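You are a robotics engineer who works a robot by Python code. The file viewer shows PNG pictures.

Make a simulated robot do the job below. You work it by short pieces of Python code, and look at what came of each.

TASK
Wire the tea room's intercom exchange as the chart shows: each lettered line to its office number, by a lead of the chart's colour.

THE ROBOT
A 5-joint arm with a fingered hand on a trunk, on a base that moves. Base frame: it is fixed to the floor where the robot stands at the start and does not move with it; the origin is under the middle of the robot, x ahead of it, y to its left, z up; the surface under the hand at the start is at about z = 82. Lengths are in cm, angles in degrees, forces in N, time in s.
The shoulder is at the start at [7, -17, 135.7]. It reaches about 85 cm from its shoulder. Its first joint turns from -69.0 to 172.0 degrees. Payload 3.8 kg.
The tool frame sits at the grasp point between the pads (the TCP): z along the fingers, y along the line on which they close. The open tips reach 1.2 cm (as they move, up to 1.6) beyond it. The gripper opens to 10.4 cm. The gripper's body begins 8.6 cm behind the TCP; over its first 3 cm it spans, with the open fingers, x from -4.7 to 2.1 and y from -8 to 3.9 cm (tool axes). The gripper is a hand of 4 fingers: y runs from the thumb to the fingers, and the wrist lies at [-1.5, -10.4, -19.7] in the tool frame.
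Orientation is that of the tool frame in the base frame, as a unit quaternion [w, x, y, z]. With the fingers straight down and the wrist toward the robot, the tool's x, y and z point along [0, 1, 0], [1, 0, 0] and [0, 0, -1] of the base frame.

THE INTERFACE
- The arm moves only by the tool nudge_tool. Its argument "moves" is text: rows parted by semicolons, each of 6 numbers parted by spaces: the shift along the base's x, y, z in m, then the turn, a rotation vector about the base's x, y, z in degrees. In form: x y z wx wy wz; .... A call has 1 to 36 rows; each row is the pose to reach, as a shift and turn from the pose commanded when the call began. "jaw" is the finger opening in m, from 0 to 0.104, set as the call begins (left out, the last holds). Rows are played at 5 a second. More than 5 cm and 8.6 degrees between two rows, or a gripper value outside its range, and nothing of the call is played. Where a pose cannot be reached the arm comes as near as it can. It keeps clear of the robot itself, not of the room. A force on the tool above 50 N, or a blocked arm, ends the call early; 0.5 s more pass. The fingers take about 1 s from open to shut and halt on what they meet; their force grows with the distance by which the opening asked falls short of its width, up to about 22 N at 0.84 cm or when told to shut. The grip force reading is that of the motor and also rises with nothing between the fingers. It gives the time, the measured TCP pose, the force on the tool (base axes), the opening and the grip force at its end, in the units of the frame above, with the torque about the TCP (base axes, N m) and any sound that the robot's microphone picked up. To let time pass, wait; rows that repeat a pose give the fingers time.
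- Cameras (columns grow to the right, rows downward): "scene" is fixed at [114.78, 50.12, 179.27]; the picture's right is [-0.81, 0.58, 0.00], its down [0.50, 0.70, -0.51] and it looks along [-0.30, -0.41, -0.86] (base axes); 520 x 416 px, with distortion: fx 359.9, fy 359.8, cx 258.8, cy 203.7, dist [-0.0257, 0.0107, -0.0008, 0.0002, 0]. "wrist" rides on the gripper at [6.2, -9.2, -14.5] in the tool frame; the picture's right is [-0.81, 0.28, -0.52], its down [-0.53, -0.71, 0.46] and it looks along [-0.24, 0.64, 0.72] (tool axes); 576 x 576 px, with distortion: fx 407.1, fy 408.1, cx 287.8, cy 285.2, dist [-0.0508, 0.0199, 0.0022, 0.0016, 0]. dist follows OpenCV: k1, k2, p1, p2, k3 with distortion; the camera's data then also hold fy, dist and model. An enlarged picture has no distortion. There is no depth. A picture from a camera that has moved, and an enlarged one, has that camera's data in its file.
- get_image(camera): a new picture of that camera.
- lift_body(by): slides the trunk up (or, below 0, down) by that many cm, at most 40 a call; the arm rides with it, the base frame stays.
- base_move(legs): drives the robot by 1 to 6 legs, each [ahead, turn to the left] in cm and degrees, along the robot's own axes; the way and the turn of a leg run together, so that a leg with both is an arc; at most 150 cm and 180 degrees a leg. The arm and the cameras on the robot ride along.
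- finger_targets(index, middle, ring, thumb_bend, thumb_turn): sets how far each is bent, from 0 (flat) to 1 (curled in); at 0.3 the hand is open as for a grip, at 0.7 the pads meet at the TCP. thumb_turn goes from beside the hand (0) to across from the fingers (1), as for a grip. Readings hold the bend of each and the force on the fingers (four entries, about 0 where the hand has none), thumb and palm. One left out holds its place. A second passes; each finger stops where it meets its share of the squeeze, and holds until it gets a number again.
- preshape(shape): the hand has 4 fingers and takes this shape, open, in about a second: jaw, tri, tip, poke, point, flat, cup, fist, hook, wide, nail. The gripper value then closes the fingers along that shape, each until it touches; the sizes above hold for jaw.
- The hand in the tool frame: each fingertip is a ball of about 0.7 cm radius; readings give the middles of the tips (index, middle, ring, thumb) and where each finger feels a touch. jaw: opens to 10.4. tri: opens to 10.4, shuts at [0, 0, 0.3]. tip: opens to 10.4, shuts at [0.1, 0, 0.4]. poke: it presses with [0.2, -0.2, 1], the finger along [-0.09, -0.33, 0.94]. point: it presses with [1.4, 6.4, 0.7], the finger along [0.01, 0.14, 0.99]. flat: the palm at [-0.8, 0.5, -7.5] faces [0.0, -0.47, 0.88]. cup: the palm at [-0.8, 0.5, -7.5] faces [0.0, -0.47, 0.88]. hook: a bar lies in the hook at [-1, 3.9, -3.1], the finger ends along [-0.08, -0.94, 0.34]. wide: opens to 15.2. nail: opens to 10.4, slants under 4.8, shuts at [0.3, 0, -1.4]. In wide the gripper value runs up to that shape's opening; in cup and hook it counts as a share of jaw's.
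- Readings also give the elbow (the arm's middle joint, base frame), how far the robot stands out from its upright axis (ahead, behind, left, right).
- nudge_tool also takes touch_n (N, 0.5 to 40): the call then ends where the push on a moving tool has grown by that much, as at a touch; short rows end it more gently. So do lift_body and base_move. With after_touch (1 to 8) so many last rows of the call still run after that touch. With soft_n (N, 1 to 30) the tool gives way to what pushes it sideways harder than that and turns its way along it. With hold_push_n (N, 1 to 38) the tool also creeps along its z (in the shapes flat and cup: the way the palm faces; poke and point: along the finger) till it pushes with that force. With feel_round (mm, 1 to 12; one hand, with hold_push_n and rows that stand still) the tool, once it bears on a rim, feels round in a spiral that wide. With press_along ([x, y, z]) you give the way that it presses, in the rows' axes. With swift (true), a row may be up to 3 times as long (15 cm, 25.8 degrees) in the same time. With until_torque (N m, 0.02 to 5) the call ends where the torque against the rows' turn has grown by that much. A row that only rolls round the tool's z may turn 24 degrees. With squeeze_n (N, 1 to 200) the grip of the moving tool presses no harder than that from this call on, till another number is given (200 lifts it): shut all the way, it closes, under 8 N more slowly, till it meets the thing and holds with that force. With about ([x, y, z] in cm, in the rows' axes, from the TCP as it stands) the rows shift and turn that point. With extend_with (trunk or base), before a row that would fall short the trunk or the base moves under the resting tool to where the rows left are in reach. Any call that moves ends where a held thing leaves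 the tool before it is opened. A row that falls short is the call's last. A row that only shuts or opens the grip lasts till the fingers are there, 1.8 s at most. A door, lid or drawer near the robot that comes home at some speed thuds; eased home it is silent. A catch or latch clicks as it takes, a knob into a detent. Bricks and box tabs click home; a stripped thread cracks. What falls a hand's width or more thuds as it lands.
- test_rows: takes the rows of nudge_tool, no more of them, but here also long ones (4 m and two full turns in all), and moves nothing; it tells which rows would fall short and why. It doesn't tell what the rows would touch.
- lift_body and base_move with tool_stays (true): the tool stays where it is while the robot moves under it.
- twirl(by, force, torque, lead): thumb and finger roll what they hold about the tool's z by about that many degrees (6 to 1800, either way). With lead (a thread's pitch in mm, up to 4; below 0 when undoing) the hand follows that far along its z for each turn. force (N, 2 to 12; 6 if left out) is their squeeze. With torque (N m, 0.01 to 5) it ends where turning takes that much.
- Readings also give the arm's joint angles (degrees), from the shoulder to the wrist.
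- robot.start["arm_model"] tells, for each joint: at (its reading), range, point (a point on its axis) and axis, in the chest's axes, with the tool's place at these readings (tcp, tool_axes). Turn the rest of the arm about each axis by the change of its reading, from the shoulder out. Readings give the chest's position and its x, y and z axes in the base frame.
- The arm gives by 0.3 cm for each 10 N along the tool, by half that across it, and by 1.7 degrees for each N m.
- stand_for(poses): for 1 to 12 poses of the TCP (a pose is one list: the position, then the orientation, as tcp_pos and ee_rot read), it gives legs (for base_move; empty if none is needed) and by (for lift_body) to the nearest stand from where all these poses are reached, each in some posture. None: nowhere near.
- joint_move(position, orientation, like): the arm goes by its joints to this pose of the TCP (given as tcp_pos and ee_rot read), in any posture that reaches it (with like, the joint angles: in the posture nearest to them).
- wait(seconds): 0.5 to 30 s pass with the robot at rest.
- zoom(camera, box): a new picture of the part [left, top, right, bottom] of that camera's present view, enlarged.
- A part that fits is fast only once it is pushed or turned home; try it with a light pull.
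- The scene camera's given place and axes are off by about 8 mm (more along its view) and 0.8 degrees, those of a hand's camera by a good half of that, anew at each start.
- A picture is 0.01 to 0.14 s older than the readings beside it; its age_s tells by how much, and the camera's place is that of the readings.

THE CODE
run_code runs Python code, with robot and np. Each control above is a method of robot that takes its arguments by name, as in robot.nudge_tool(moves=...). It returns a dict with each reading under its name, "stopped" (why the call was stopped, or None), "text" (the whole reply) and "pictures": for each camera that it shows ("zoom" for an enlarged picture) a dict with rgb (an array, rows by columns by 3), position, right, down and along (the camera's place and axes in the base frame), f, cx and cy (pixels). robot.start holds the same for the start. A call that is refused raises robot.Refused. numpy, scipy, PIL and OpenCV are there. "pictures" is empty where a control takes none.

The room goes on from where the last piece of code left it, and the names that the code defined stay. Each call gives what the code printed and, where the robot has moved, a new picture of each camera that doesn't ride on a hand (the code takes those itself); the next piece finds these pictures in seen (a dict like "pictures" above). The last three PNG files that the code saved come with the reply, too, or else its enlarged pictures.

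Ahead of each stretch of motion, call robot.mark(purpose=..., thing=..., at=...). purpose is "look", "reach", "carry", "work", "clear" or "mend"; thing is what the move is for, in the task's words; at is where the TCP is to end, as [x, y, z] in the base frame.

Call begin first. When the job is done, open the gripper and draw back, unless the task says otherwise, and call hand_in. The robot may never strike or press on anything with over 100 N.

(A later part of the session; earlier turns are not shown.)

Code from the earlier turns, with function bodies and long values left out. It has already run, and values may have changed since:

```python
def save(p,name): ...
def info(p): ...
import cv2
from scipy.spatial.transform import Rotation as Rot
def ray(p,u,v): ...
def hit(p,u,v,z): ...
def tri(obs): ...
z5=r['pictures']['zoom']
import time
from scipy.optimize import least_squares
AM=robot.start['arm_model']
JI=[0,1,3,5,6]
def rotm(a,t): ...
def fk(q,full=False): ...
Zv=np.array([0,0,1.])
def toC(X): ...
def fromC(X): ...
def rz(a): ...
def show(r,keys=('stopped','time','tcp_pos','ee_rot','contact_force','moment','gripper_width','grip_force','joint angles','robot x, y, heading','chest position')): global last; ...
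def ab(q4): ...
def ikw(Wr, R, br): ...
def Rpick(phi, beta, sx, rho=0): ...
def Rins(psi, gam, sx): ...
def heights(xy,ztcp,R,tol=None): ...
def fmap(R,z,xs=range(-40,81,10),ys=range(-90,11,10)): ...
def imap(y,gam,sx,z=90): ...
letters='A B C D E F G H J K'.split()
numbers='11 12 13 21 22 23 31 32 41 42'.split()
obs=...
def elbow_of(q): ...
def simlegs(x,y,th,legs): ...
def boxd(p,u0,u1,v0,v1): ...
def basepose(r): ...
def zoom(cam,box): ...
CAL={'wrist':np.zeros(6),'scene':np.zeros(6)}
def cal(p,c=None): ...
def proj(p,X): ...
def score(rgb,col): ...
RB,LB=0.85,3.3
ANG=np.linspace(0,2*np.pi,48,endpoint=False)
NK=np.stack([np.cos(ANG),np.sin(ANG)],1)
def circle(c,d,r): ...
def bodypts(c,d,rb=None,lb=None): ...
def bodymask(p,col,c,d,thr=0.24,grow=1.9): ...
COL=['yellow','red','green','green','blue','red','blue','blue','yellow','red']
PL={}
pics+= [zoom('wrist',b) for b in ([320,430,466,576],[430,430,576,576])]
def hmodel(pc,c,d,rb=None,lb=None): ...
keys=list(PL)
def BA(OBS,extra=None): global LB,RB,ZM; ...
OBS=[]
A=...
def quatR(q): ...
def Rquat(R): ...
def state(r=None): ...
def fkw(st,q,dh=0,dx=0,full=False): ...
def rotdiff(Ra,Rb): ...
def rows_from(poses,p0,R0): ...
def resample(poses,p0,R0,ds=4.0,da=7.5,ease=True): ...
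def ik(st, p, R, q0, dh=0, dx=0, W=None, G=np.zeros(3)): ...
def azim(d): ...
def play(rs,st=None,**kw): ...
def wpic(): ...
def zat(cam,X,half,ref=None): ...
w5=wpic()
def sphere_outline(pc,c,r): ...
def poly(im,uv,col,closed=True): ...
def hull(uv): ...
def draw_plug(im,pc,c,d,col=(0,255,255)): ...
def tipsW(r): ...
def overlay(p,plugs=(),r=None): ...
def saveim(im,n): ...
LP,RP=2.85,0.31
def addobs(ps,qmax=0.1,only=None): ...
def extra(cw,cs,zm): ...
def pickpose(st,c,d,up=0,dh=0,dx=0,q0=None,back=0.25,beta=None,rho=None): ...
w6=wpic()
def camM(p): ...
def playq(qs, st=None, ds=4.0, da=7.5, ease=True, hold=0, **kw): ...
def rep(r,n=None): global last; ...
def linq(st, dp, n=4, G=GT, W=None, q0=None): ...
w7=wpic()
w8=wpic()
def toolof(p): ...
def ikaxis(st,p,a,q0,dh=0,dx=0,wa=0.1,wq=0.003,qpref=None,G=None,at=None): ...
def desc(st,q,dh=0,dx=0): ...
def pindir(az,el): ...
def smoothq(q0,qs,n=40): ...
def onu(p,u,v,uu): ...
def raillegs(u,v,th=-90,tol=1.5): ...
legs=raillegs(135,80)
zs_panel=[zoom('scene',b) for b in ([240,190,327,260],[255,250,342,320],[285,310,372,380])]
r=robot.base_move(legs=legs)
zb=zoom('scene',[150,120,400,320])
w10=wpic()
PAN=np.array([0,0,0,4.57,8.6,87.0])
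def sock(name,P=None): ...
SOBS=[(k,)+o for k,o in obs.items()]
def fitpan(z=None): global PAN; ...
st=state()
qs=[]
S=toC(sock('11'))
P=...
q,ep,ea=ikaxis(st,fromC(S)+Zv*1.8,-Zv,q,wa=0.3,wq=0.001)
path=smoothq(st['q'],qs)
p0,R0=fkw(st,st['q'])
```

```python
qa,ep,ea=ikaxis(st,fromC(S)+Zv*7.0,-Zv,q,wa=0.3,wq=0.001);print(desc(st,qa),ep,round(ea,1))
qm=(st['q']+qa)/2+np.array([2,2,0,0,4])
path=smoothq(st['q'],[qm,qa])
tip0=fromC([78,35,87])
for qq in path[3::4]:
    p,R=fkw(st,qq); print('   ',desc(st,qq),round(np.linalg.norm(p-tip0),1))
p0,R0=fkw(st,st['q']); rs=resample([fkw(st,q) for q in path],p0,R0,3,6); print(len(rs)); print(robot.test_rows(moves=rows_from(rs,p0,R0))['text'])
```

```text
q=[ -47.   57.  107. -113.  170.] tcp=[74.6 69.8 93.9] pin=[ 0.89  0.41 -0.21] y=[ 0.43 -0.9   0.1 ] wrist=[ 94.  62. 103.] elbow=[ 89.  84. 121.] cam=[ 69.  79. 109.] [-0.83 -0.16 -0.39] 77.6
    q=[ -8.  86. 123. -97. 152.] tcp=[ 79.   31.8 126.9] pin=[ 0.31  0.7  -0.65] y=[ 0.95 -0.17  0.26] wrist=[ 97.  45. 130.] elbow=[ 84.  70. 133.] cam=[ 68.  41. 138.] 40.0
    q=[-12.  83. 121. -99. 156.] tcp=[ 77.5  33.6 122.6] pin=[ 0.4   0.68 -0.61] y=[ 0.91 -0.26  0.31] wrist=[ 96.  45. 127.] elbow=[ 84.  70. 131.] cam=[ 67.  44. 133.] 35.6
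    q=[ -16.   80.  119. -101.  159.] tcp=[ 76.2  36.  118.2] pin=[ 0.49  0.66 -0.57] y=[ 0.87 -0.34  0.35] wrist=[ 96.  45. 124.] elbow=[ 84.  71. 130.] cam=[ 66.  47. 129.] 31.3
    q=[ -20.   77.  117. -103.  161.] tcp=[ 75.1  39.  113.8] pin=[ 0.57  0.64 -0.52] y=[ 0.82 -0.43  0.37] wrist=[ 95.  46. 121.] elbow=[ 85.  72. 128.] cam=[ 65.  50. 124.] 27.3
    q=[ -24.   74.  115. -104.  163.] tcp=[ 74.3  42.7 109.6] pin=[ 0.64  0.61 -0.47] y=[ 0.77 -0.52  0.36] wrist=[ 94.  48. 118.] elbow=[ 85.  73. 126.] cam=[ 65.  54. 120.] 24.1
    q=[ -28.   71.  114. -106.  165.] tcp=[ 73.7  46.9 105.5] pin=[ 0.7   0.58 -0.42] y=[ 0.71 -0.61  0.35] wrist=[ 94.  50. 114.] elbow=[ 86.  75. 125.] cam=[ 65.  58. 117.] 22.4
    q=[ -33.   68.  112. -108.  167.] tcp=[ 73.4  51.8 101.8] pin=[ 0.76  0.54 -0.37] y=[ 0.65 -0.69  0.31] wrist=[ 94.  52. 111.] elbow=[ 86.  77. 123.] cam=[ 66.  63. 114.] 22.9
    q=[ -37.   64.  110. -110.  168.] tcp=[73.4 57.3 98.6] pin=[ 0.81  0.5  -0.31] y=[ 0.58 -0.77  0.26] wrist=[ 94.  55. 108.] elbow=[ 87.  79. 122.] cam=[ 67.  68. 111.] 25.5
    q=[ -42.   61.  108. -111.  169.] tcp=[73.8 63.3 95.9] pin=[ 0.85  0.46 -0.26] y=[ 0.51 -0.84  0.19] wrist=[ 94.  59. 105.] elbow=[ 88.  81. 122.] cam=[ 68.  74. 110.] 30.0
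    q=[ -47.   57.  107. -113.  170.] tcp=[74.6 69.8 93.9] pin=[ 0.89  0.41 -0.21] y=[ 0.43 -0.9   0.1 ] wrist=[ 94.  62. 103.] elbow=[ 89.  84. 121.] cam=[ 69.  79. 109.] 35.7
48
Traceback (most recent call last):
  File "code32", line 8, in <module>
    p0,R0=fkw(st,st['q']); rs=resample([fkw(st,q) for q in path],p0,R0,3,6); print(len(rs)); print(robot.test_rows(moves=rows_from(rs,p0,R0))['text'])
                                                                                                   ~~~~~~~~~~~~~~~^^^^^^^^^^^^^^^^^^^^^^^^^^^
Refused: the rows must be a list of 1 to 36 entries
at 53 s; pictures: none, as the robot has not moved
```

```python
def _mkfk():
    Q0=np.array(AM['at'])[JI]; PT=np.array(AM['point'])[JI]; AX=np.array(AM['axis'])[JI]; AX=AX/np.linalg.norm(AX,axis=1)[:,None]
    T0=np.array(AM['tcp']); U,_,Vt=np.linalg.svd(np.array(AM['tool_axes']).T); RR0=U@Vt
    def fk(q,full=False):
        R=np.eye(3);t=np.zeros(3);pts=[]
        for i in range(5):
            pts.append(R@PT[i]+t)
            Ri=rotm(AX[i],np.radians(q[i]-Q0[i]))
            t=t+R@(PT[i]-Ri@PT[i]); R=R@Ri
        if full: return R@T0+t,R@RR0,np.array(pts)
        return R@T0+t,R@RR0
    return fk
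fk=_mkfk()
def testq(qs,st=None,ds=4,da=7.5):
    st=st or state(); p0,R0=fkw(st,st['q']); rs=resample([fkw(st,q) for q in qs],p0,R0,ds,da); print(len(rs),robot.test_rows(moves=rows_from(rs,p0,R0))['text'].split('\n')[0])
qa,ep,ea=ikaxis(st,fromC(S)+Zv*7.0,-Zv,np.array([-48,59,104,-92,74.]),wa=0.3,wq=0.001);print(desc(st,qa),ep,round(ea,1))
qm=(st['q']+qa)/2+np.array([3,3,0,0,4])
path=smoothq(st['q'],[qm,qa])
for qq in path[3::4]:
    p,R=fkw(st,qq); print('   ',desc(st,qq),round(np.linalg.norm(p-tip0),1))
testq(path,st,3,6)
```

```text
q=[-64.  74. 115. -95.  87.] tcp=[75.8 70.  94.1] pin=[-0.08  0.02 -1.  ] y=[-0.75 -0.66  0.05] wrist=[ 94.  66. 106.] elbow=[ 85.  80. 129.] cam=[93. 64. 97.] [ 0.03 -0.04 -0.1 ] 4.8
    q=[-10.  88. 124. -95. 142.] tcp=[ 79.8  31.5 125.7] pin=[-0.08 -0.97  0.22] y=[-0.85  0.18  0.5 ] wrist=[ 97.  45. 130.] elbow=[ 84.  70. 134.] cam=[ 96.  36. 133.] 38.9
    q=[-17.  87. 123. -95. 136.] tcp=[ 79.   33.4 120.5] pin=[-0.08 -1.    0.02] y=[-0.83  0.08  0.55] wrist=[ 97.  45. 127.] elbow=[ 84.  70. 133.] cam=[ 95.  36. 128.] 33.5
    q=[-23.  86. 121. -95. 130.] tcp=[ 78.3  35.9 115.4] pin=[-0.08 -0.98 -0.17] y=[-0.81 -0.03  0.58] wrist=[ 96.  47. 123.] elbow=[ 84.  71. 132.] cam=[ 95.  37. 123.] 28.4
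    q=[-29.  84. 120. -95. 124.] tcp=[ 77.6  39.1 110.7] pin=[-0.09 -0.93 -0.37] y=[-0.79 -0.16  0.59] wrist=[ 96.  48. 120.] elbow=[ 84.  71. 132.] cam=[ 94.  39. 118.] 24.1
    q=[-35.  83. 119. -95. 118.] tcp=[ 77.   43.  106.5] pin=[-0.1  -0.83 -0.54] y=[-0.78 -0.28  0.56] wrist=[ 96.  50. 117.] elbow=[ 84.  72. 131.] cam=[ 94.  42. 113.] 21.1
    q=[-41.  82. 118. -95. 112.] tcp=[ 76.5  47.5 102.7] pin=[-0.1  -0.71 -0.7 ] y=[-0.77 -0.39  0.51] wrist=[ 95.  52. 114.] elbow=[ 84.  73. 130.] cam=[ 94.  45. 109.] 20.1
    q=[-47.  80. 117. -95. 106.] tcp=[76.2 52.5 99.6] pin=[-0.1  -0.55 -0.83] y=[-0.76 -0.49  0.42] wrist=[ 95.  55. 112.] elbow=[ 84.  75. 130.] cam=[ 93.  49. 105.] 21.6
    q=[-52.  78. 117. -95.  99.] tcp=[75.9 58.  97. ] pin=[-0.1  -0.37 -0.92] y=[-0.76 -0.57  0.31] wrist=[ 95.  58. 109.] elbow=[ 85.  76. 129.] cam=[ 93.  54. 101.] 25.2
    q=[-58.  76. 116. -95.  93.] tcp=[75.8 63.9 95.2] pin=[-0.09 -0.18 -0.98] y=[-0.75 -0.63  0.19] wrist=[ 94.  62. 107.] elbow=[ 85.  78. 129.] cam=[93. 59. 99.] 30.1
    q=[-64.  74. 115. -95.  87.] tcp=[75.8 70.  94.1] pin=[-0.08  0.02 -1.  ] y=[-0.75 -0.66  0.05] wrist=[ 94.  66. 106.] elbow=[ 85.  80. 129.] cam=[93. 64. 97.] 35.8
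21 every row is in reach
at 56 s; pictures: scene
```

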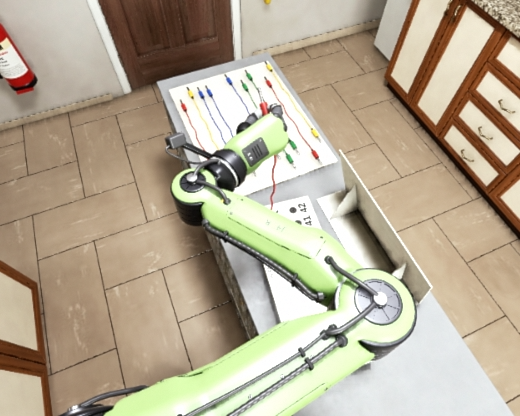

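```python
def arcpath(st,qa,vias,dh=0):
    qs=[]; q0=st['q']
    for P,a in vias:
        qp=q0+(qa-q0)*a
        q,ep,ea=ikaxis(st,fromC(P),-Zv,qp,dh,wa=0.0,wq=np.array([0.01,0.01,0.01,0.02,0.03]),qpref=qp); qs.append(q)
    return smoothq(q0,qs+[qa])
qa,ep,ea=ikaxis(st,fromC(S)+Zv*6.5,-Zv,np.array([-48,59,104,-92,74.]),wa=0.3,wq=0.001)
path=arcpath(st,qa,[((78,39,120),0.25),((76.5,53,109),0.55)])
for qq in path[3::4]:
    p,R=fkw(st,qq); print('   ',desc(st,qq),round(np.linalg.norm(p-tip0),1))
testq(path,st,3,6)
```

```text
q=[ -12.   89.  126. -105.  142.] tcp=[ 79.1  34.7 125.5] pin=[-0.19 -0.97  0.18] y=[-0.8   0.26  0.54] wrist=[ 98.  46. 129.] elbow=[ 84.  70. 134.] cam=[ 96.  37. 132.] 38.5
    q=[ -20.   89.  127. -111.  134.] tcp=[ 78.3  38.6 121.1] pin=[-0.26 -0.96 -0.06] y=[-0.74  0.16  0.66] wrist=[ 99.  47. 126.] elbow=[ 84.  70. 134.] cam=[ 96.  38. 127.] 34.3
    q=[ -27.   90.  127. -112.  124.] tcp=[ 78.1  41.3 117.2] pin=[-0.26 -0.91 -0.33] y=[-0.7  -0.06  0.71] wrist=[ 99.  48. 123.] elbow=[ 84.  70. 134.] cam=[ 96.  39. 121.] 30.9
    q=[ -34.   91.  127. -112.  109.] tcp=[ 77.7  44.2 114.3] pin=[-0.26 -0.75 -0.61] y=[-0.63 -0.34  0.7 ] wrist=[ 99.  49. 121.] elbow=[ 84.  69. 135.] cam=[ 96.  42. 116.] 28.8
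    q=[ -41.   93.  126. -113.   94.] tcp=[ 77.4  47.2 112.2] pin=[-0.3  -0.49 -0.82] y=[-0.56 -0.61  0.57] wrist=[ 99.  51. 119.] elbow=[ 84.  69. 135.] cam=[ 96.  45. 112.] 28.0
    q=[ -47.   94.  126. -113.   82.] tcp=[ 77.1  49.8 110.9] pin=[-0.34 -0.23 -0.91] y=[-0.5  -0.78  0.38] wrist=[ 98.  52. 117.] elbow=[ 84.  68. 135.] cam=[ 95.  49. 109.] 28.1
    q=[ -52.   95.  126. -113.   75.] tcp=[ 76.8  52.2 109.6] pin=[-0.38 -0.04 -0.93] y=[-0.47 -0.85  0.23] wrist=[ 98.  54. 115.] elbow=[ 84.  68. 135.] cam=[ 95.  52. 107.] 28.4
    q=[ -57.   93.  125. -111.   75.] tcp=[ 76.4  55.2 106.8] pin=[-0.35  0.04 -0.94] y=[-0.49 -0.86  0.15] wrist=[ 98.  56. 113.] elbow=[ 84.  69. 134.] cam=[ 94.  55. 104.] 28.3
    q=[ -61.   85.  120. -104.   79.] tcp=[ 75.4  61.5 100.6] pin=[-0.22  0.07 -0.97] y=[-0.6  -0.8   0.08] wrist=[ 96.  60. 110.] elbow=[ 84.  74. 132.] cam=[ 94.  59. 100.] 29.9
    q=[-64.  73. 115. -94.  87.] tcp=[75.8 70.  93.7] pin=[-0.06  0.02 -1.  ] y=[-0.75 -0.66  0.04] wrist=[ 94.  66. 106.] elbow=[ 85.  80. 129.] cam=[93. 65. 96.] 35.7
30 every row is in reach
at 59 s; pictures: scene
```

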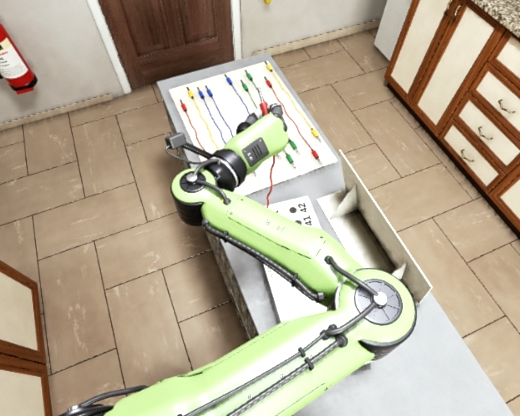

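```python
def arcpath(st,qa,vias,dh=0):
    qs=[]; q0=st['q']
    for P,a in vias:
        qp=q0+(qa-q0)*a
        q,ep,ea=ikaxis(st,fromC(P),-Zv,qp,dh,wa=0.0,wq=np.array([0.01,0.01,0.01,0.02,0.3]),qpref=qp); qs.append(q)
    return smoothq(q0,qs+[qa])
path=arcpath(st,qa,[((78,39,119),0.25),((76.5,53,107),0.6)])
for qq in path[3::6]:
    p,R=fkw(st,qq); print('   ',desc(st,qq),round(np.linalg.norm(p-tip0),1))
r=playq(path,ds=3,da=6); print(r['fingertips'])
w11=wpic(); save(w11,'w.png'); za=zoom('wrist',[130,250,340,460]); save(za,'a.png')
zb=zoom('scene',[200,170,450,400]); save(zb,'b.png')
```

```text
q=[ -11.   88.  126. -103.  143.] tcp=[ 79.4  33.7 126.4] pin=[-0.16 -0.96  0.22] y=[-0.82  0.25  0.52] wrist=[ 98.  45. 130.] elbow=[ 84.  70. 134.] cam=[ 96.  37. 133.] 39.4
    q=[ -22.   89.  126. -110.  134.] tcp=[ 78.3  38.8 119.8] pin=[-0.25 -0.96 -0.09] y=[-0.75  0.13  0.65] wrist=[ 98.  47. 125.] elbow=[ 84.  70. 134.] cam=[ 96.  38. 126.] 33.0
    q=[ -36.   90.  126. -112.  125.] tcp=[ 77.7  44.1 113.2] pin=[-0.26 -0.86 -0.44] y=[-0.69 -0.15  0.71] wrist=[ 98.  50. 120.] elbow=[ 84.  70. 134.] cam=[ 95.  41. 117.] 27.7
    q=[ -50.   93.  125. -113.  115.] tcp=[ 77.1  49.9 108.4] pin=[-0.29 -0.63 -0.73] y=[-0.62 -0.46  0.64] wrist=[ 98.  54. 115.] elbow=[ 84.  69. 135.] cam=[ 95.  47. 109.] 26.1
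    q=[ -58.   93.  124. -112.  106.] tcp=[ 76.4  54.2 105.9] pin=[-0.31 -0.4  -0.86] y=[-0.58 -0.64  0.5 ] wrist=[ 98.  56. 113.] elbow=[ 84.  69. 134.] cam=[ 94.  52. 105.] 27.0
    q=[ -62.   86.  120. -105.   96.] tcp=[ 75.3  61.  100.7] pin=[-0.24 -0.17 -0.96] y=[-0.66 -0.7   0.29] wrist=[ 96.  60. 110.] elbow=[ 84.  73. 132.] cam=[ 93.  57. 101.] 29.5
    q=[-64.  73. 115. -94.  87.] tcp=[75.8 70.  93.7] pin=[-0.06  0.02 -1.  ] y=[-0.75 -0.66  0.04] wrist=[ 94.  66. 106.] elbow=[ 85.  80. 129.] cam=[93. 65. 96.] 35.7
[25] t=66.2 stop=None tcpC=[75.8  70.11 93.58] F=[0.1, 0.3, 0.3] M=[0.01, -0.02, 0.01] w=1.01 g=9.7 q=[-64.3  73.7 114.8 -94.2  87. ] base=[134.8  79.9 -89.9 135.5]
   ['finger forces: [7.9, 0.0, 0.0, 0.0, 7.7, 0.0]', 'touch: [[0.11, 0.78, 0.48], -, -, [0.08, -0.53, 0.45]]']
   miss [ 0.05  0.09 -0.09] [-0.    0.22  0.15]
[[0.11, 1.21, 0.36], [-0.75, -0.18, -5.89], [-2.48, -0.41, -6.6], [0.24, -1.25, 0.27]]
at 66 s; pictures: scene, w.png, a.png, b.png
```

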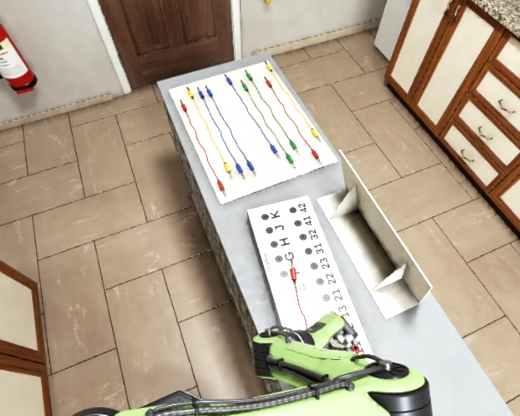

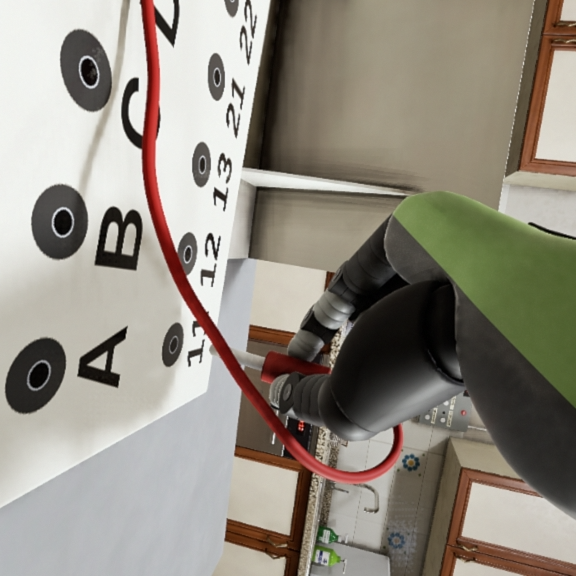

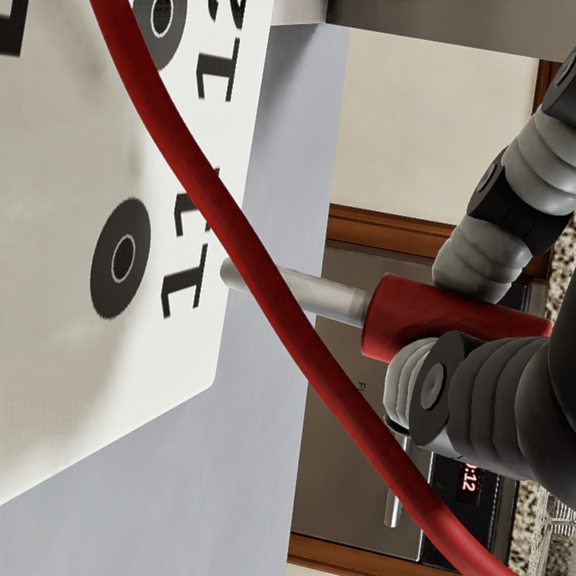

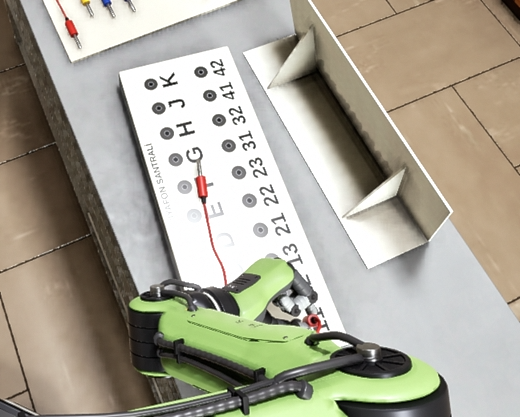

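```python
st=state()
zc=zat('scene',st['p']-Zv*3,30); save(zc,'a.png')
zw=zoom('wrist',[200,310,296,406]); save(zw,'b.png')
zp=zoom('wrist',[0,0,288,288]); zq=zoom('wrist',[0,170,260,430])
RD=1.15
def discobs(p,name,P=None,thr=0.5):
    pc=cal(p); X=sock(name,P)
    if (X-pc['position'])@pc['along']<3: return None
    uv=proj(pc,circle(X,Zv,RD*1.55)); H,W=p['rgb'].shape[:2]; u2=proj(pc,circle(X,Zv,RD*1.1))
    if u2.min()<0 or u2[:,0].max()>W-1 or u2[:,1].max()>H-1: return None
    x0,y0=np.maximum(uv.min(0).astype(int)-8,0); x1,y1=np.minimum(uv.max(0).astype(int)+9,[W,H])
    rad=RD*p['f']/np.linalg.norm(X-pc['position']); up=max(1,int(np.ceil(60/rad)))
    crop=p['rgb'][y0:y1,x0:x1].astype(np.float32); g=cv2.resize(cv2.GaussianBlur(crop.max(-1),(0,0),0.5),None,fx=up,fy=up,interpolation=cv2.INTER_CUBIC)
    lo,hi=np.percentile(g,12),np.percentile(g,75)
    m=(g<lo+(hi-lo)*thr).astype(np.uint8)
    cs,_=cv2.findContours(m,cv2.RETR_EXTERNAL,cv2.CHAIN_APPROX_NONE)
    area=cv2.contourArea(hull(proj(pc,circle(X,Zv,RD))))*up*up
    cs=[c for c in cs if cv2.contourArea(c)>0.5*area]
    if not cs: return None
    cc=(proj(pc,X)[0]-[x0,y0]+0.5)*up-0.5
    c=min(cs,key=lambda c:np.linalg.norm(c[:,0].mean(0)-cc)); pts=(c[:,0]+0.5)/up-0.5+[x0,y0]
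    h=(pts@NK.T).max(0)+0.5/up; r_=h-(proj(pc,circle(X,Zv,RD))@NK.T).max(0); s=np.linalg.lstsq(A,r_,rcond=None)[0]
    return dict(h=h,rad=rad,s=s/rad*RD,q=np.std(r_-A@s)/rad*RD)
for nm,ps in (('scene',zs_panel),('wrist',[w11,zp,zq,za])):
    for j,p in enumerate(ps):
        for k in letters+numbers:
            m=discobs(p,k)
            if m: print(nm,j,k,m['s'],round(m['q'],3),end=' ; ')
        print()
```

```text
scene 0 H [-0.01  0.05 -0.06] 0.006 ; scene 0 J [-0.01  0.05 -0.06] 0.005 ; scene 0 K [-0.01  0.04 -0.05] 0.005 ; scene 0 31 [-0.    0.04 -0.06] 0.008 ; scene 0 32 [-0.    0.04 -0.06] 0.006 ; scene 0 41 [-0.01  0.04 -0.06] 0.006 ; scene 0 42 [-0.01  0.03 -0.05] 0.006 ; 
scene 1 E [-0.01  0.01 -0.05] 0.007 ; scene 1 F [-0.01  0.03 -0.05] 0.006 ; scene 1 G [-0.01  0.04 -0.05] 0.005 ; scene 1 21 [-0.01  0.01 -0.05] 0.007 ; scene 1 22 [-0.01  0.02 -0.05] 0.006 ; scene 1 23 [-0.01  0.03 -0.05] 0.007 ; 
scene 2 A [-0.01  0.01 -0.06] 0.009 ; scene 2 11 [-0.03  0.   -0.06] 0.01 ; scene 2 12 [-0.03  0.02 -0.06] 0.009 ; 
wrist 0 A [-0.28  0.27 -0.02] 0.013 ; wrist 0 B [-0.26  0.19 -0.03] 0.018 ; wrist 0 C [-0.28  0.11 -0.03] 0.026 ; wrist 0 11 [-0.21  0.24 -0.02] 0.011 ; wrist 0 12 [-0.48  0.46  0.54] 0.258 ; wrist 0 13 [-0.22  0.16 -0.04] 0.02 ; wrist 0 21 [-0.24  0.13 -0.05] 0.024 ; 
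wrist 1 B [-0.27  0.2  -0.02] 0.017 ; wrist 1 C [-0.21  0.51  0.21] 0.165 ; wrist 1 12 [-0.42  0.45  0.35] 0.15 ; wrist 1 13 [-0.21  0.16 -0.04] 0.019 ; wrist 1 21 [-0.23  0.14 -0.05] 0.022 ; 
wrist 2 A [-0.29  0.29 -0.01] 0.013 ; wrist 2 B [-0.27  0.2  -0.02] 0.018 ; wrist 2 11 [-0.2   0.25 -0.02] 0.009 ; wrist 2 12 [-0.39  0.5   0.37] 0.154 ; 
wrist 3 11 [-0.2   0.25 -0.02] 0.01 ;
at 66 s; pictures: a.png, b.png
```

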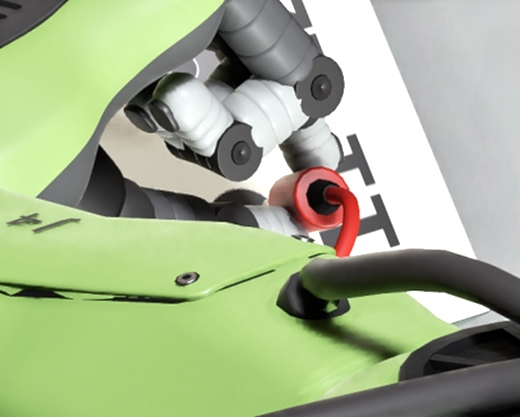

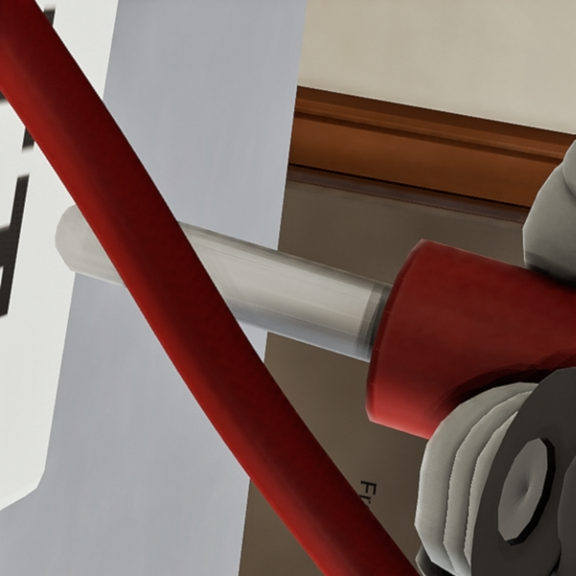

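```python
RD=1.1
def posekey(p): return tuple(np.round(p['position'],2))
DOBS=[]
for p in zs_panel+[w11,zp,zq]:
    for k in letters+numbers:
        m=discobs(p,k)
        if m and m['q']<0.028: DOBS.append((p,k,m))
POBS=[(pics[j],k,m) for j,k,m in OBS]
for p in (w6,w7):
    for k in [(0,'f'),(1,'f'),(5,'f'),(6,'f')]:
        c,d=PL[k]; m=bodymask(p,COL[k[0]],c,d)
        if m and not m['edge']:
            r_=m['h']-hmodel(cal(p),c,d); s=np.linalg.lstsq(A,r_,rcond=None)[0]; qq=np.std(r_-A@s)/m['rad']
            if qq<0.08: POBS.append((p,k,m)); print(k,s/m['rad']*RB)
def noisy(pc,n,p):
    t,_=toolof(p); Rn=Rot.from_rotvec(np.radians(n[3:])).as_matrix(); q=dict(pc)
    q['position']=t+Rn@(pc['position']-t)+n[:3]
    for k in ('right','down','along'): q[k]=Rn@pc[k]
    return q
Api=np.linalg.pinv(A); A2=np.c_[np.cos(2*ANG),np.sin(2*ANG)]/24
def BA2(extra=None):
    global PAN,RB,LB,ZM,RD
    pk=sorted({posekey(p) for p,_,_ in POBS+DOBS if p['cam']=='wrist'})
    def unpack(x): return x[:6],x[6:12],x[12:18],x[18],x[19:79].reshape(-1,3),x[79:].reshape(-1,6)
    def f(x):
        cw,cs,Pn,zm,P,N=unpack(x); out=[cw[:3]/0.4,cw[3:]/0.4,cs[:3]/[0.7,0.7,1.2],cs[3:]/0.6,(N/([0.08]*3+[0.1]*3)).ravel(),(P[:,2]-ph0)/0.1]
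        cache={}
        def pcf(p):
            if id(p) not in cache:
                cache[id(p)]=noisy(cal(p,cw),N[pk.index(posekey(p))],p) if p['cam']=='wrist' else cal(p,cs)
            return cache[id(p)]
        for p,k,m in POBS:
            u,v,ph=P[keys.index(k)]; r_=(m['h']-hmodel(pcf(p),np.array([u,v,zm]),np.array([np.cos(ph),np.sin(ph),0])))/m['rad']*RB
            out.append(np.r_[(Api@r_)[:2],r_@A2]/(0.03 if m['rad']>15 else 0.05))
        for p,k,m in DOBS:
            r_=(m['h']-(proj(pcf(p),circle(sock(k,Pn),Zv,RD))@NK.T).max(0))/m['rad']*RD; out.append((Api@r_)[:2]/0.012)
        if extra: out.append(extra(cw,cs,zm,Pn))
        return np.concatenate(out)
    ph0=np.array([np.arctan2(PL[k][1][1],PL[k][1][0]) for k in keys])
    x0=np.r_[CAL['wrist'],CAL['scene'],PAN,ZM,np.array([[*PL[k][0][:2],ph0[i]] for i,k in enumerate(keys)]).ravel(),np.zeros(6*len(pk))]
    s=least_squares(f,x0,loss='soft_l1',f_scale=2,max_nfev=12)
    cw,cs,PAN,ZM,P,N=unpack(s.x); CAL['wrist']=cw; CAL['scene']=cs
    for i,k in enumerate(keys): PL[k]=[np.array([P[i,0],P[i,1],ZM]),np.array([np.cos(P[i,2]),np.sin(P[i,2]),0])]
    sd=np.sqrt(np.diag(np.linalg.pinv(s.jac.T@s.jac)))
    print('wrist',cw,sd[:6],'\nscene',cs,sd[6:12],'\npanel',PAN,sd[12:18],'\nzm',ZM,sd[18],'cost',s.cost,len(s.fun)); print(N)
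t=time.time(); BA2(); print(time.time()-t)
```

```text
(5, 'f') [-0.12  0.01 -0.03]
(6, 'f') [-0.09  0.17  0.01]
(5, 'f') [-0.04  0.06  0.02]
(6, 'f') [-0.03  0.17  0.01]
wrist [-0.47 -0.34 -0.37  0.02 -0.54 -0.2 ] [0.08 0.1  0.09 0.09 0.08 0.08] 
scene [ 0.87  1.05  1.35  0.4  -0.04 -0.23] [0.23 0.18 0.19 0.07 0.1  0.08] 
panel [75.61 70.27  7.18  4.47  8.44 86.96] [0.11 0.11 0.08 0.01 0.02 0.12] 
zm 83.21936479544104 0.11609729584643978 cost 57.648241850375385 412
[[-0.03  0.03 -0.03  0.01  0.01  0.02]
 [-0.   -0.   -0.   -0.    0.   -0.  ]
 [-0.01 -0.01 -0.   -0.01  0.   -0.01]
 [-0.03 -0.01  0.01 -0.   -0.   -0.  ]
 [-0.03  0.02  0.    0.   -0.    0.  ]
 [ 0.05 -0.03 -0.01 -0.   -0.    0.01]
 [ 0.    0.01 -0.01  0.   -0.01 -0.  ]
 [-0.01  0.03  0.    0.01  0.   -0.02]
 [-0.12 -0.09  0.04 -0.03  0.04  0.  ]]
24.58467173576355
at 66 s; pictures: none, as the robot has not moved
```

```python
from scipy.ndimage import map_coordinates
CH=0.16; RTIP=0.14
def profile(LP_=None,RP_=None):
    LP_=LP_ or LP; RP_=RP_ or RP
    pin=[(LB/2,RP_),(LB/2+LP_-CH,RP_),(LB/2+LP_,RTIP)]
    body=[(LB/2,RB-0.04),(LB/2-0.04,RB),(-LB/2+0.04,RB),(-LB/2,RB-0.04)]
    return pin,body
def sil(pc,c,d,dims=(None,None)):
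    # silhouette samples as 3D points: (kind, X)
    pin,body=profile(*dims); v=c-pc['position']; v=v-(v@d)*d; L=np.linalg.norm(v); e1=v/L; e2=np.cross(d,e1)
    X=[];K=[];N=[]
    def side(s,r,sg): return c+d*s+sg*e2*r*np.sqrt(1-(r/L)**2)-e1*r*r/L
    for sg in (1,-1):
        for s in np.linspace(pin[0][0]+0.45,pin[1][0]-0.08,14): X.append(side(s,pin[0][1],sg)); K.append(0); N.append(sg*e2)
        for s in np.linspace(-LB/2+0.15,LB/2-0.12,14): X.append(side(s,RB,sg)); K.append(1); N.append(sg*e2)
    fac=np.sign((c+d*LB/2-pc['position'])@d)   # +1: the front face is turned away
    for a in np.radians([-70,-60,-50,-40,-30,30,40,50,60,70] ):
        X.append(c+d*(LB/2-0.015)+(RB-0.015)*(np.sin(a)*e2+fac*np.cos(a)*e1)); K.append(2); N.append(d*np.cos(a)*0.4+e2*np.sin(a)*0.16)
    for a in np.radians([-50,-25,0,25,50]):
        X.append(c+d*pin[2][0]+RTIP*(np.sin(a)*e2+fac*np.cos(a)*e1)); K.append(3); N.append(d+e2*np.sin(a)*0.3)
    return np.array(X),np.array(K),np.array(N)
def edges(p,pc,c,d,col,rng,dims=(None,None)):
    if '_lab' not in p:
        p['_lab']=cv2.cvtColor(cv2.GaussianBlur(p['rgb'],(0,0),1.0),cv2.COLOR_RGB2LAB).astype(np.float32)
        p['_sat']=np.maximum.reduce([score(p['rgb'],k) for k in ('red','blue','green','yellow')]); p['_sc']={}
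    if col not in p['_sc']: p['_sc'][col]=score(cv2.GaussianBlur(p['rgb'],(0,0),0.8),col)
    X,K,N=sil(pc,c,d,dims); uv=proj(pc,X); n=proj(pc,X+0.01*N)-uv; n/=np.linalg.norm(n,axis=1)[:,None]
    ppc=p['f']/np.linalg.norm(c-pc['position']); t=np.arange(-rng*ppc,rng*ppc+.01,0.5); H,W=p['rgb'].shape[:2]; out=[]
    for i in range(len(X)):
        P=uv[i]+t[:,None]*n[i]
        if P.min()<2 or P[:,0].max()>W-3 or P[:,1].max()>H-3: continue
        tg=np.array([-n[i,1],n[i,0]]); offs=(-0.03*ppc,0,0.03*ppc) if K[i]<2 else (0,)
        smp=lambda im:np.mean([map_coordinates(im,(P+o*tg)[:,::-1].T,order=1,mode='nearest') for o in offs],0)
        if K[i] in (1,2):
            sc=smp(p['_sc'][col]); ins=np.percentile(sc[:len(t)//2],75)
            if ins<0.25 or sc[-3:].mean()>0.6*ins: continue
            j=np.nonzero(sc>(ins+max(sc[-3:].mean(),0))/2)[0]
            if not len(j): continue
            out.append((i,P[j[-1]]+0.25*n[i],n[i],1.0))
        else:
            if smp(p['_sat']).max()>0.4: continue
            g=np.sqrt(sum(np.gradient(smp(p['_lab'][...,k]))**2*w for k,w in enumerate((1,3,3))))*2
            if g.max()<1.2: continue
            pk=[j for j in range(1,len(t)-1) if g[j]>=g[j-1] and g[j]>=g[j+1] and g[j]>max(1.2,0.25*g.max())]
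            if not pk: continue
            j=max(pk,key=lambda j:np.sqrt(g[j])*np.exp(-0.5*(t[j]/ppc/(rng*0.7))**2))
            out.append((i,P[j],n[i],1.0))
    return out,K,ppc
def fitplug(ps,col,c,d,prior,rngs=(0.3,0.18,0.1,0.07),pcs=None,freedims=False,verbose=True):
    pcs=pcs or [cal(p) for p in ps]; dims=np.array([LP,RP])
    for rng in rngs:
        E=[edges(p,pc,c,d,col,rng,tuple(dims)) for p,pc in zip(ps,pcs)]
        b1=np.cross(d,[0.3,0.5,0.8]); b1/=np.linalg.norm(b1); b2=np.cross(d,b1)
        def un(x):
            dd=d+x[3]*b1+x[4]*b2; return c+x[:3],dd/np.linalg.norm(dd),(dims+x[5:7] if freedims else dims)
        def f(x):
            cc,dd,dm=un(x); out=[]
            for pc,(e,K,ppc) in zip(pcs,E):
                uv=proj(pc,sil(pc,cc,dd,tuple(dm))[0]); r_=np.array([(uv[i]-q)@n/ppc for i,q,n,w in e]); sg=max(0.02,rng*0.2)
                out.append(np.sign(r_)*np.sqrt(np.log1p((r_/sg)**2))*0.6)
            return np.concatenate(out+[prior(cc,dd),x[5:7]/0.3])
        s=least_squares(f,np.zeros(7),x_scale=[.1,.1,.1,.03,.03,.1,.1]); c,d,dims=un(s.x)
    cnt=[np.bincount([K[i] for i,_,_,_ in e],minlength=4) for e,K,_ in E]
    if verbose: print('  fit: edges',cnt,'cost',round(s.cost,1),'dims',dims if freedims else '')
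    return c,d,E
def draw2(p,pc,c,d,E=None,im=None):
    im=np.ascontiguousarray(p['rgb']).copy() if im is None else im; pin,body=profile()
    poly(im,hull(proj(pc,np.vstack([circle(c+d*s,d,r) for s,r in pin]))),(255,0,255)); poly(im,hull(proj(pc,np.vstack([circle(c+d*s,d,r) for s,r in body]))),(0,255,255))
    if E:
        for i,q,n,w in E[0]: cv2.circle(im,(int(round(q[0])),int(round(q[1]))),2,(0,255,0),-1)
    return im
flat=lambda z:(lambda c,d:np.array([(c[2]-z)/0.02,d[2]/0.004]))
for p,k in [(z5,(2,'n')),(z5,(3,'n')),(z5,(4,'n')),(pics[9],(7,'f')),(pics[9],(6,'f')),(w7,(6,'f')),(w7,(5,'f')),(w5,(4,'f'))]:
    c,d,E=fitplug([p],COL[k[0]],*PL[k],flat(ZM),freedims=True); print(k,c-PL[k][0],round(azim(d)-azim(PL[k][1]),1))
c,d,E=fitplug([w8],'red',*PL[5,'f'],flat(ZM+0.05)); t,R=toolof(w8); print('at grip',R.T@(c-t),R.T@d)
ct,dt=R.T@(c-t),R.T@d
print('axis point nearest the tips',ct+dt*((np.array([0.1,0,0.4])-ct)@dt))
c,d,E=fitplug([z5],'green',*PL[3,'n'],flat(ZM)); saveim(draw2(z5,cal(z5),c,d,E[0]),'a.png')
```

```text
fit: edges [array([28, 25,  3,  3])] cost 2.2 dims [2.75 0.31]
(2, 'n') [ 0.11  0.18 -0.  ] 1.1
  fit: edges [array([28, 23,  2,  5])] cost 3.0 dims [2.8  0.31]
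(3, 'n') [ 0.13  0.16 -0.  ] 0.9
  fit: edges [array([28, 21,  2,  5])] cost 2.2 dims [2.77 0.31]
(4, 'n') [ 0.1   0.16 -0.  ] 0.8
  fit: edges [array([27, 26,  3,  5])] cost 1.5 dims [2.81 0.31]
(7, 'f') [-0.08 -0.28  0.  ] 1.8
  fit: edges [array([27, 27,  3,  5])] cost 2.4 dims [2.87 0.31]
(6, 'f') [-0.08 -0.22  0.  ] 0.9
  fit: edges [array([28, 18,  3,  5])] cost 1.8 dims [2.79 0.31]
(6, 'f') [ 0.02 -0.27 -0.  ] 0.5
  fit: edges [array([28, 16,  3,  5])] cost 1.6 dims [2.82 0.31]
(5, 'f') [-0.04 -0.22 -0.  ] -0.7
  fit: edges [array([28, 19,  4,  4])] cost 3.6 dims [2.87 0.31]
(4, 'f') [-0.13 -0.18 -0.  ] 2.1
  fit: edges [array([28, 11,  5,  5])] cost 2.2 dims 
at grip [-0.06  0.13  1.02] [0.79 0.   0.61]
axis point nearest the tips [-0.26  0.13  0.87]
  fit: edges [array([27, 24,  2,  5])] cost 2.6 dims
at 66 s; pictures: a.png
```

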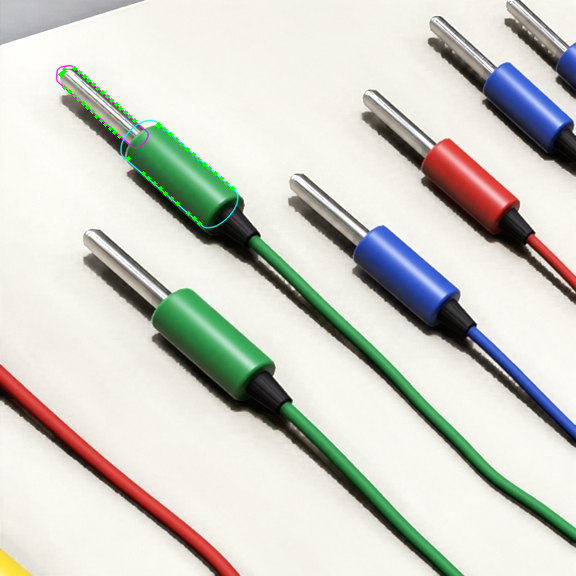

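```python
def sil(pc,c,d,dims=(None,None)):
    pin,body=profile(*dims); v=c-pc['position']; v=v-(v@d)*d; L=np.linalg.norm(v); e1=v/L; e2=np.cross(d,e1)
    X=[];K=[];N=[]
    def side(s,r,sg): return c+d*s+sg*e2*r*np.sqrt(1-(r/L)**2)-e1*r*r/L
    for sg in (1,-1):
        for s in np.linspace(pin[0][0]+0.45,pin[1][0]-0.15,14): X.append(side(s,pin[0][1],sg)); K.append(0); N.append(sg*e2)
        for s in np.linspace(-LB/2+0.15,LB/2-0.12,14): X.append(side(s,RB,sg)); K.append(1); N.append(sg*e2)
    cs=(c+d*LB/2-pc['position'])@d/L; fac=-np.sign(cs); sn=abs(cs)/np.sqrt(1+cs*cs); cn=1/np.sqrt(1+cs*cs)
    for a in np.radians([-68,-60,-52,-44,-36,36,44,52,60,68]+([-20,-10,0,10,20] if cs>0.05 else [])):
        X.append(c+d*(LB/2-0.015)+(RB-0.015)*(np.sin(a)*e2+fac*np.cos(a)*e1)); K.append(2); N.append(d*np.cos(a)/cn+e2*np.sin(a)*sn)
    for a in np.radians([-50,-25,0,25,50]):
        X.append(c+d*pin[2][0]+RTIP*(np.sin(a)*e2+fac*np.cos(a)*e1)); K.append(3); N.append(d+e2*np.sin(a)*0.3)
    return np.array(X),np.array(K),np.array(N)
for p,k in [(z5,(2,'n')),(z5,(3,'n')),(z5,(4,'n')),(pics[9],(7,'f')),(pics[9],(6,'f')),(w7,(6,'f')),(w7,(5,'f')),(w5,(4,'f'))]:
    c,d,E=fitplug([p],COL[k[0]],*PL[k],flat(ZM),freedims=True); print(k,c-PL[k][0],round(azim(d)-azim(PL[k][1]),1))
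c,d,E=fitplug([w8],'red',*PL[5,'f'],flat(ZM+0.03)); t,R=toolof(w8); print('at grip',R.T@(c-t),R.T@d)
ct,dt=R.T@(c-t),R.T@d
print('axis point nearest the tips',ct+dt*((np.array([0.1,0,0.4])-ct)@dt))
t,R=toolof(zw)
def held(t,R,gy=0.13,sy=0.05,sk=2.0):
    def pr(c,d):
        ct,dt=R.T@(c-t),R.T@d; return np.array([(ct[1]-gy)/sy,dt[1]/np.radians(sk)])
    return pr
c,d,E=fitplug([zw,za],'red',t+R@ct,R@np.array([0.83,0,0.56]),held(t,R),freedims=False); print(R.T@(c-t),R.T@d, toC(c),toC(d),toC(c+d*(LB/2+LP)),toC(sock('11')))
saveim(draw2(zw,cal(zw),c,d,E[0]),'a.png'); saveim(draw2(zc,cal(zc),c,d),'b.png')
```

```text
fit: edges [array([28, 26, 14,  5])] cost 2.8 dims [2.95 0.31]
(2, 'n') [ 0.06 -0.08 -0.  ] 1.0
  fit: edges [array([27, 24, 13,  5])] cost 2.7 dims [2.92 0.31]
(3, 'n') [ 0.08 -0.08 -0.  ] 0.9
  fit: edges [array([28, 23, 14,  5])] cost 3.0 dims [2.92 0.31]
(4, 'n') [ 0.06 -0.07 -0.  ] 0.8
  fit: edges [array([28, 28, 15,  5])] cost 1.3 dims [2.94 0.31]
(7, 'f') [-0.02 -0.05  0.  ] 1.7
  fit: edges [array([28, 28, 15,  5])] cost 1.9 dims [2.94 0.32]
(6, 'f') [-0.04 -0.05  0.  ] 0.8
  fit: edges [array([28, 20, 15,  5])] cost 2.0 dims [2.95 0.31]
(6, 'f') [ 0.07 -0.01 -0.  ] 0.4
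  fit: edges [array([28, 20, 11,  5])] cost 2.4 dims [2.94 0.31]
(5, 'f') [ 0.    0.01 -0.  ] -0.8
  fit: edges [array([28, 21, 14,  5])] cost 3.3 dims [2.93 0.31]
(4, 'f') [-0.11 -0.03 -0.  ] 2.2
  fit: edges [array([27, 11, 13,  0])] cost 1.4 dims 
at grip [-0.23  0.13  0.91] [0.79 0.01 0.61]
axis point nearest the tips [-0.27  0.13  0.88]
  fit: edges [array([16,  9, 15,  5]), array([16, 17, 15,  5])] cost 4.8 dims 
[-0.14  0.09  1.03] [0.87 0.01 0.49] [75.26 70.76 93.07] [ 0.03 -0.1  -0.99] [75.39 70.31 88.75] [75.61 70.27 86.96]
at 66 s; pictures: a.png, b.png
```

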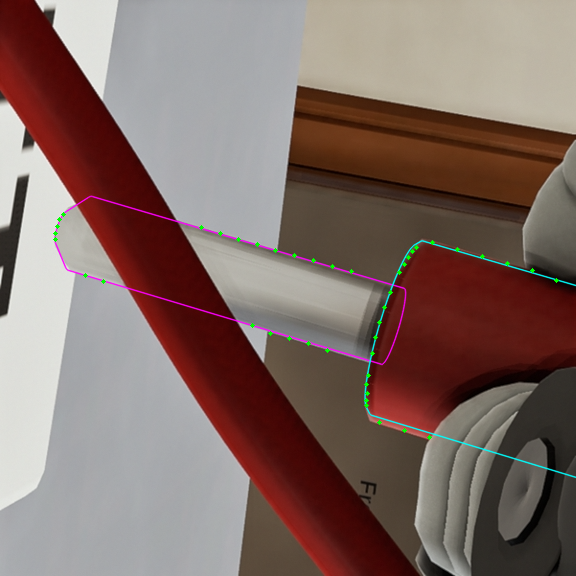

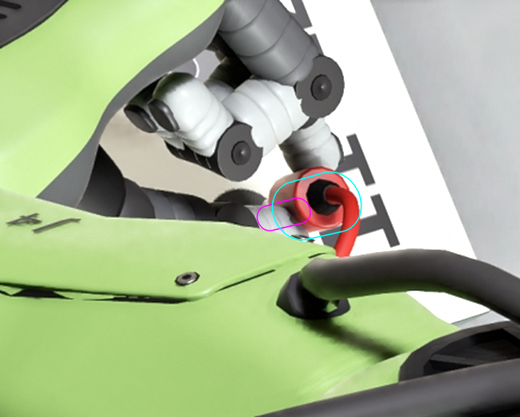

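```python
LP=2.94; RB=0.735; CH=0.2; RTIP=0.12
_sil=sil
def sil(pc,c,d,dims=(None,None)):
    X,K,N=_sil(pc,c,d,dims)
    if pc['cam']=='scene':
        v=c-pc['position']; v=v-(v@d)*d; L=np.linalg.norm(v); e1=v/L; e2=np.cross(d,e1)
        cs=(c-d*LB/2-pc['position'])@d/L; sn=abs(cs)/np.sqrt(1+cs*cs); cn=1/np.sqrt(1+cs*cs); a=np.radians(np.arange(-75,76,10))[:,None]
        X=np.vstack([X,c-d*(LB/2-0.015)+(RB-0.015)*(np.sin(a)*e2+np.sign(cs)*np.cos(a)*e1)]); K=np.r_[K,[2]*len(a)]; N=np.vstack([N,-d*np.cos(a)/cn+e2*np.sin(a)*sn])
        keep=K!=0 if abs(cs)>1.5 else K>=0
        if abs(cs)>1.5: keep&=K!=3
        X,K,N=X[keep],K[keep],N[keep]
    return X,K,N
def refine(ps,names=None,verbose=True):
    ob=[]
    for p in ps:
        for k in names or letters+numbers:
            m=discobs(p,k)
            if m and m['q']<0.028 and abs(m['s'][2])<0.07 and np.abs(m['s']).max()<0.5: ob.append((p,k,m))
    def f(n):
        out=[n/([0.1]*3+[0.12]*3)]
        for p,k,m in ob:
            r_=(m['h']-(proj(noisy(cal(p),n,p),circle(sock(k),Zv,RD))@NK.T).max(0))/m['rad']*RD; out.append((Api@r_)[:2]/0.015)
        return np.concatenate(out)
    s=least_squares(f,np.zeros(6),loss='soft_l1',f_scale=1.5)
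    if verbose: print('  sockets',sorted({k for _,k,_ in ob}),'noise',s.x,'max res',(np.abs(s.fun[6:]).max()*0.015).round(3) if ob else None)
    return s.x
n=refine([w11,zp,zq,za])
def tooln(p,n):
    t,R=toolof(p); return t+n[:3],Rot.from_rotvec(np.radians(n[3:])).as_matrix()@R
t,R=tooln(zw,n)
pw=[noisy(cal(p),n,p) for p in (zw,za)]
c,d,E=fitplug([zw,za],'red',c,d,held(t,R),pcs=pw); print('wrist only',R.T@(c-t),R.T@d, toC(c),toC(d),toC(c+d*(LB/2+LP)-sock('11')))
c,d,E=fitplug([zw,za,zc],'red',c,d,held(t,R,sy=0.15),pcs=pw+[cal(zc)],rngs=(0.4,0.3,0.18,0.1,0.07)); print('both',R.T@(c-t),R.T@d, toC(c),toC(d),toC(c+d*(LB/2+LP)-sock('11')))
saveim(draw2(zw,pw[0],c,d,E[0]),'a.png'); saveim(draw2(zc,cal(zc),c,d,E[2]),'b.png')
```

```text
sockets ['11', '13', '21', 'A', 'B', 'C'] noise [-0.13 -0.08  0.03 -0.09  0.15  0.1 ] max res 0.011
Traceback (most recent call last):
  File "code40", line 33, in <module>
    c,d,E=fitplug([zw,za],'red',c,d,held(t,R),pcs=pw); print('wrist only',R.T@(c-t),R.T@d, toC(c),toC(d),toC(c+d*(LB/2+LP)-sock('11')))
          ~~~~~~~^^^^^^^^^^^^^^^^^^^^^^^^^^^^^^^^^^^^
  File "code38", line 63, in fitplug
    s=least_squares(f,np.zeros(7),x_scale=[.1,.1,.1,.03,.03,.1,.1]); c,d,dims=un(s.x)
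  File "code38", line 60, in f
    uv=proj(pc,sil(pc,cc,dd,tuple(dm))[0]); r_=np.array([(uv[i]-q)@n/ppc for i,q,n,w in e]); sg=max(0.02,rng*0.2)
                                                          ~~^^^
IndexError: index 71 is out of bounds for axis 0 with size 71
at 66 s; pictures: none, as the robot has not moved
```

```python
def sil(pc,c,d,dims=(None,None)):
    pin,body=profile(*dims); v=c-pc['position']; v=v-(v@d)*d; L=np.linalg.norm(v); e1=v/L; e2=np.cross(d,e1)
    X=[];K=[];N=[]
    cs=(c+d*LB/2-pc['position'])@d/L; fac=-np.sign(cs); sn=abs(cs)/np.sqrt(1+cs*cs); cn=1/np.sqrt(1+cs*cs)
    def side(s,r,sg): return c+np.outer(s,d)+sg*e2*r*np.sqrt(1-(r/L)**2)-e1*r*r/L
    for sg in (1,-1):
        s=np.linspace(pin[0][0]+0.45,pin[1][0]-0.15,14); X.append(side(s,pin[0][1],sg)); K.append(np.where((s-LB/2)>cs*0.68,0,-1)); N.append(np.tile(sg*e2,(14,1)))
        s=np.linspace(-LB/2+0.15,LB/2-0.12,14); X.append(side(s,RB,sg)); K.append([1]*14); N.append(np.tile(sg*e2,(14,1)))
    a=np.radians([-68,-60,-52,-44,-36,36,44,52,60,68,-20,-10,0,10,20])[:,None]
    X.append(c+d*(LB/2-0.015)+(RB-0.015)*(np.sin(a)*e2+fac*np.cos(a)*e1)); K.append([2]*10+[2 if cs>0.05 else -1]*5); N.append(d*np.cos(a)/cn+e2*np.sin(a)*sn)
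    a=np.radians([-50,-25,0,25,50])[:,None]
    X.append(c+d*pin[2][0]+RTIP*(np.sin(a)*e2+fac*np.cos(a)*e1)); K.append([3 if abs(cs)<1.3 else -1]*5); N.append(d+e2*np.sin(a)*0.3)
    a=np.radians(np.arange(-75,76,10))[:,None]
    X.append(c-d*(LB/2-0.015)+(RB-0.015)*(np.sin(a)*e2-fac*np.cos(a)*e1)); K.append([2 if pc['cam']=='scene' or pc.get('rear') else -1]*len(a)); N.append(-d*np.cos(a)/cn+e2*np.sin(a)*sn)
    return np.vstack(X),np.concatenate(K),np.vstack(N)
_edges=edges
def edges(p,pc,c,d,col,rng,dims=(None,None)):
    e,K,ppc=_edges(p,pc,c,d,col,rng,dims); return [x for x in e if K[x[0]]>=0],K,ppc
c,d,E=fitplug([zw,za],'red',c,d,held(t,R),pcs=pw); print('wrist only',R.T@(c-t),R.T@d, toC(c),toC(d),toC(c+d*(LB/2+LP)-sock('11')))
c,d,E=fitplug([zw,za,zc],'red',c,d,held(t,R,sy=0.15),pcs=pw+[cal(zc)],rngs=(0.4,0.3,0.18,0.1,0.07)); print('both',R.T@(c-t),R.T@d, toC(c),toC(d),toC(c+d*(LB/2+LP)-sock('11')))
saveim(draw2(zw,pw[0],c,d,E[0]),'a.png'); saveim(draw2(zc,cal(zc),c,d,E[2]),'b.png')
```

```text
fit: edges [array([16,  9,  9,  5]), array([15, 17, 10,  4])] cost 9.1 dims 
wrist only [-0.12  0.11  1.12] [ 0.93 -0.06  0.36] [75.1  70.69 93.02] [ 0.17 -0.16 -0.97] [ 0.26 -0.31  1.76]
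  fit: edges [array([16,  9, 13,  5]), array([13, 17, 14,  5]), array([ 7, 12,  8,  0])] cost 11.5 dims 
both [ 0.02 -0.14  0.68] [ 0.91 -0.03  0.41] [75.58 70.53 93.15] [ 0.12 -0.15 -0.98] [ 0.5  -0.38  1.84]
at 66 s; pictures: a.png, b.png
```

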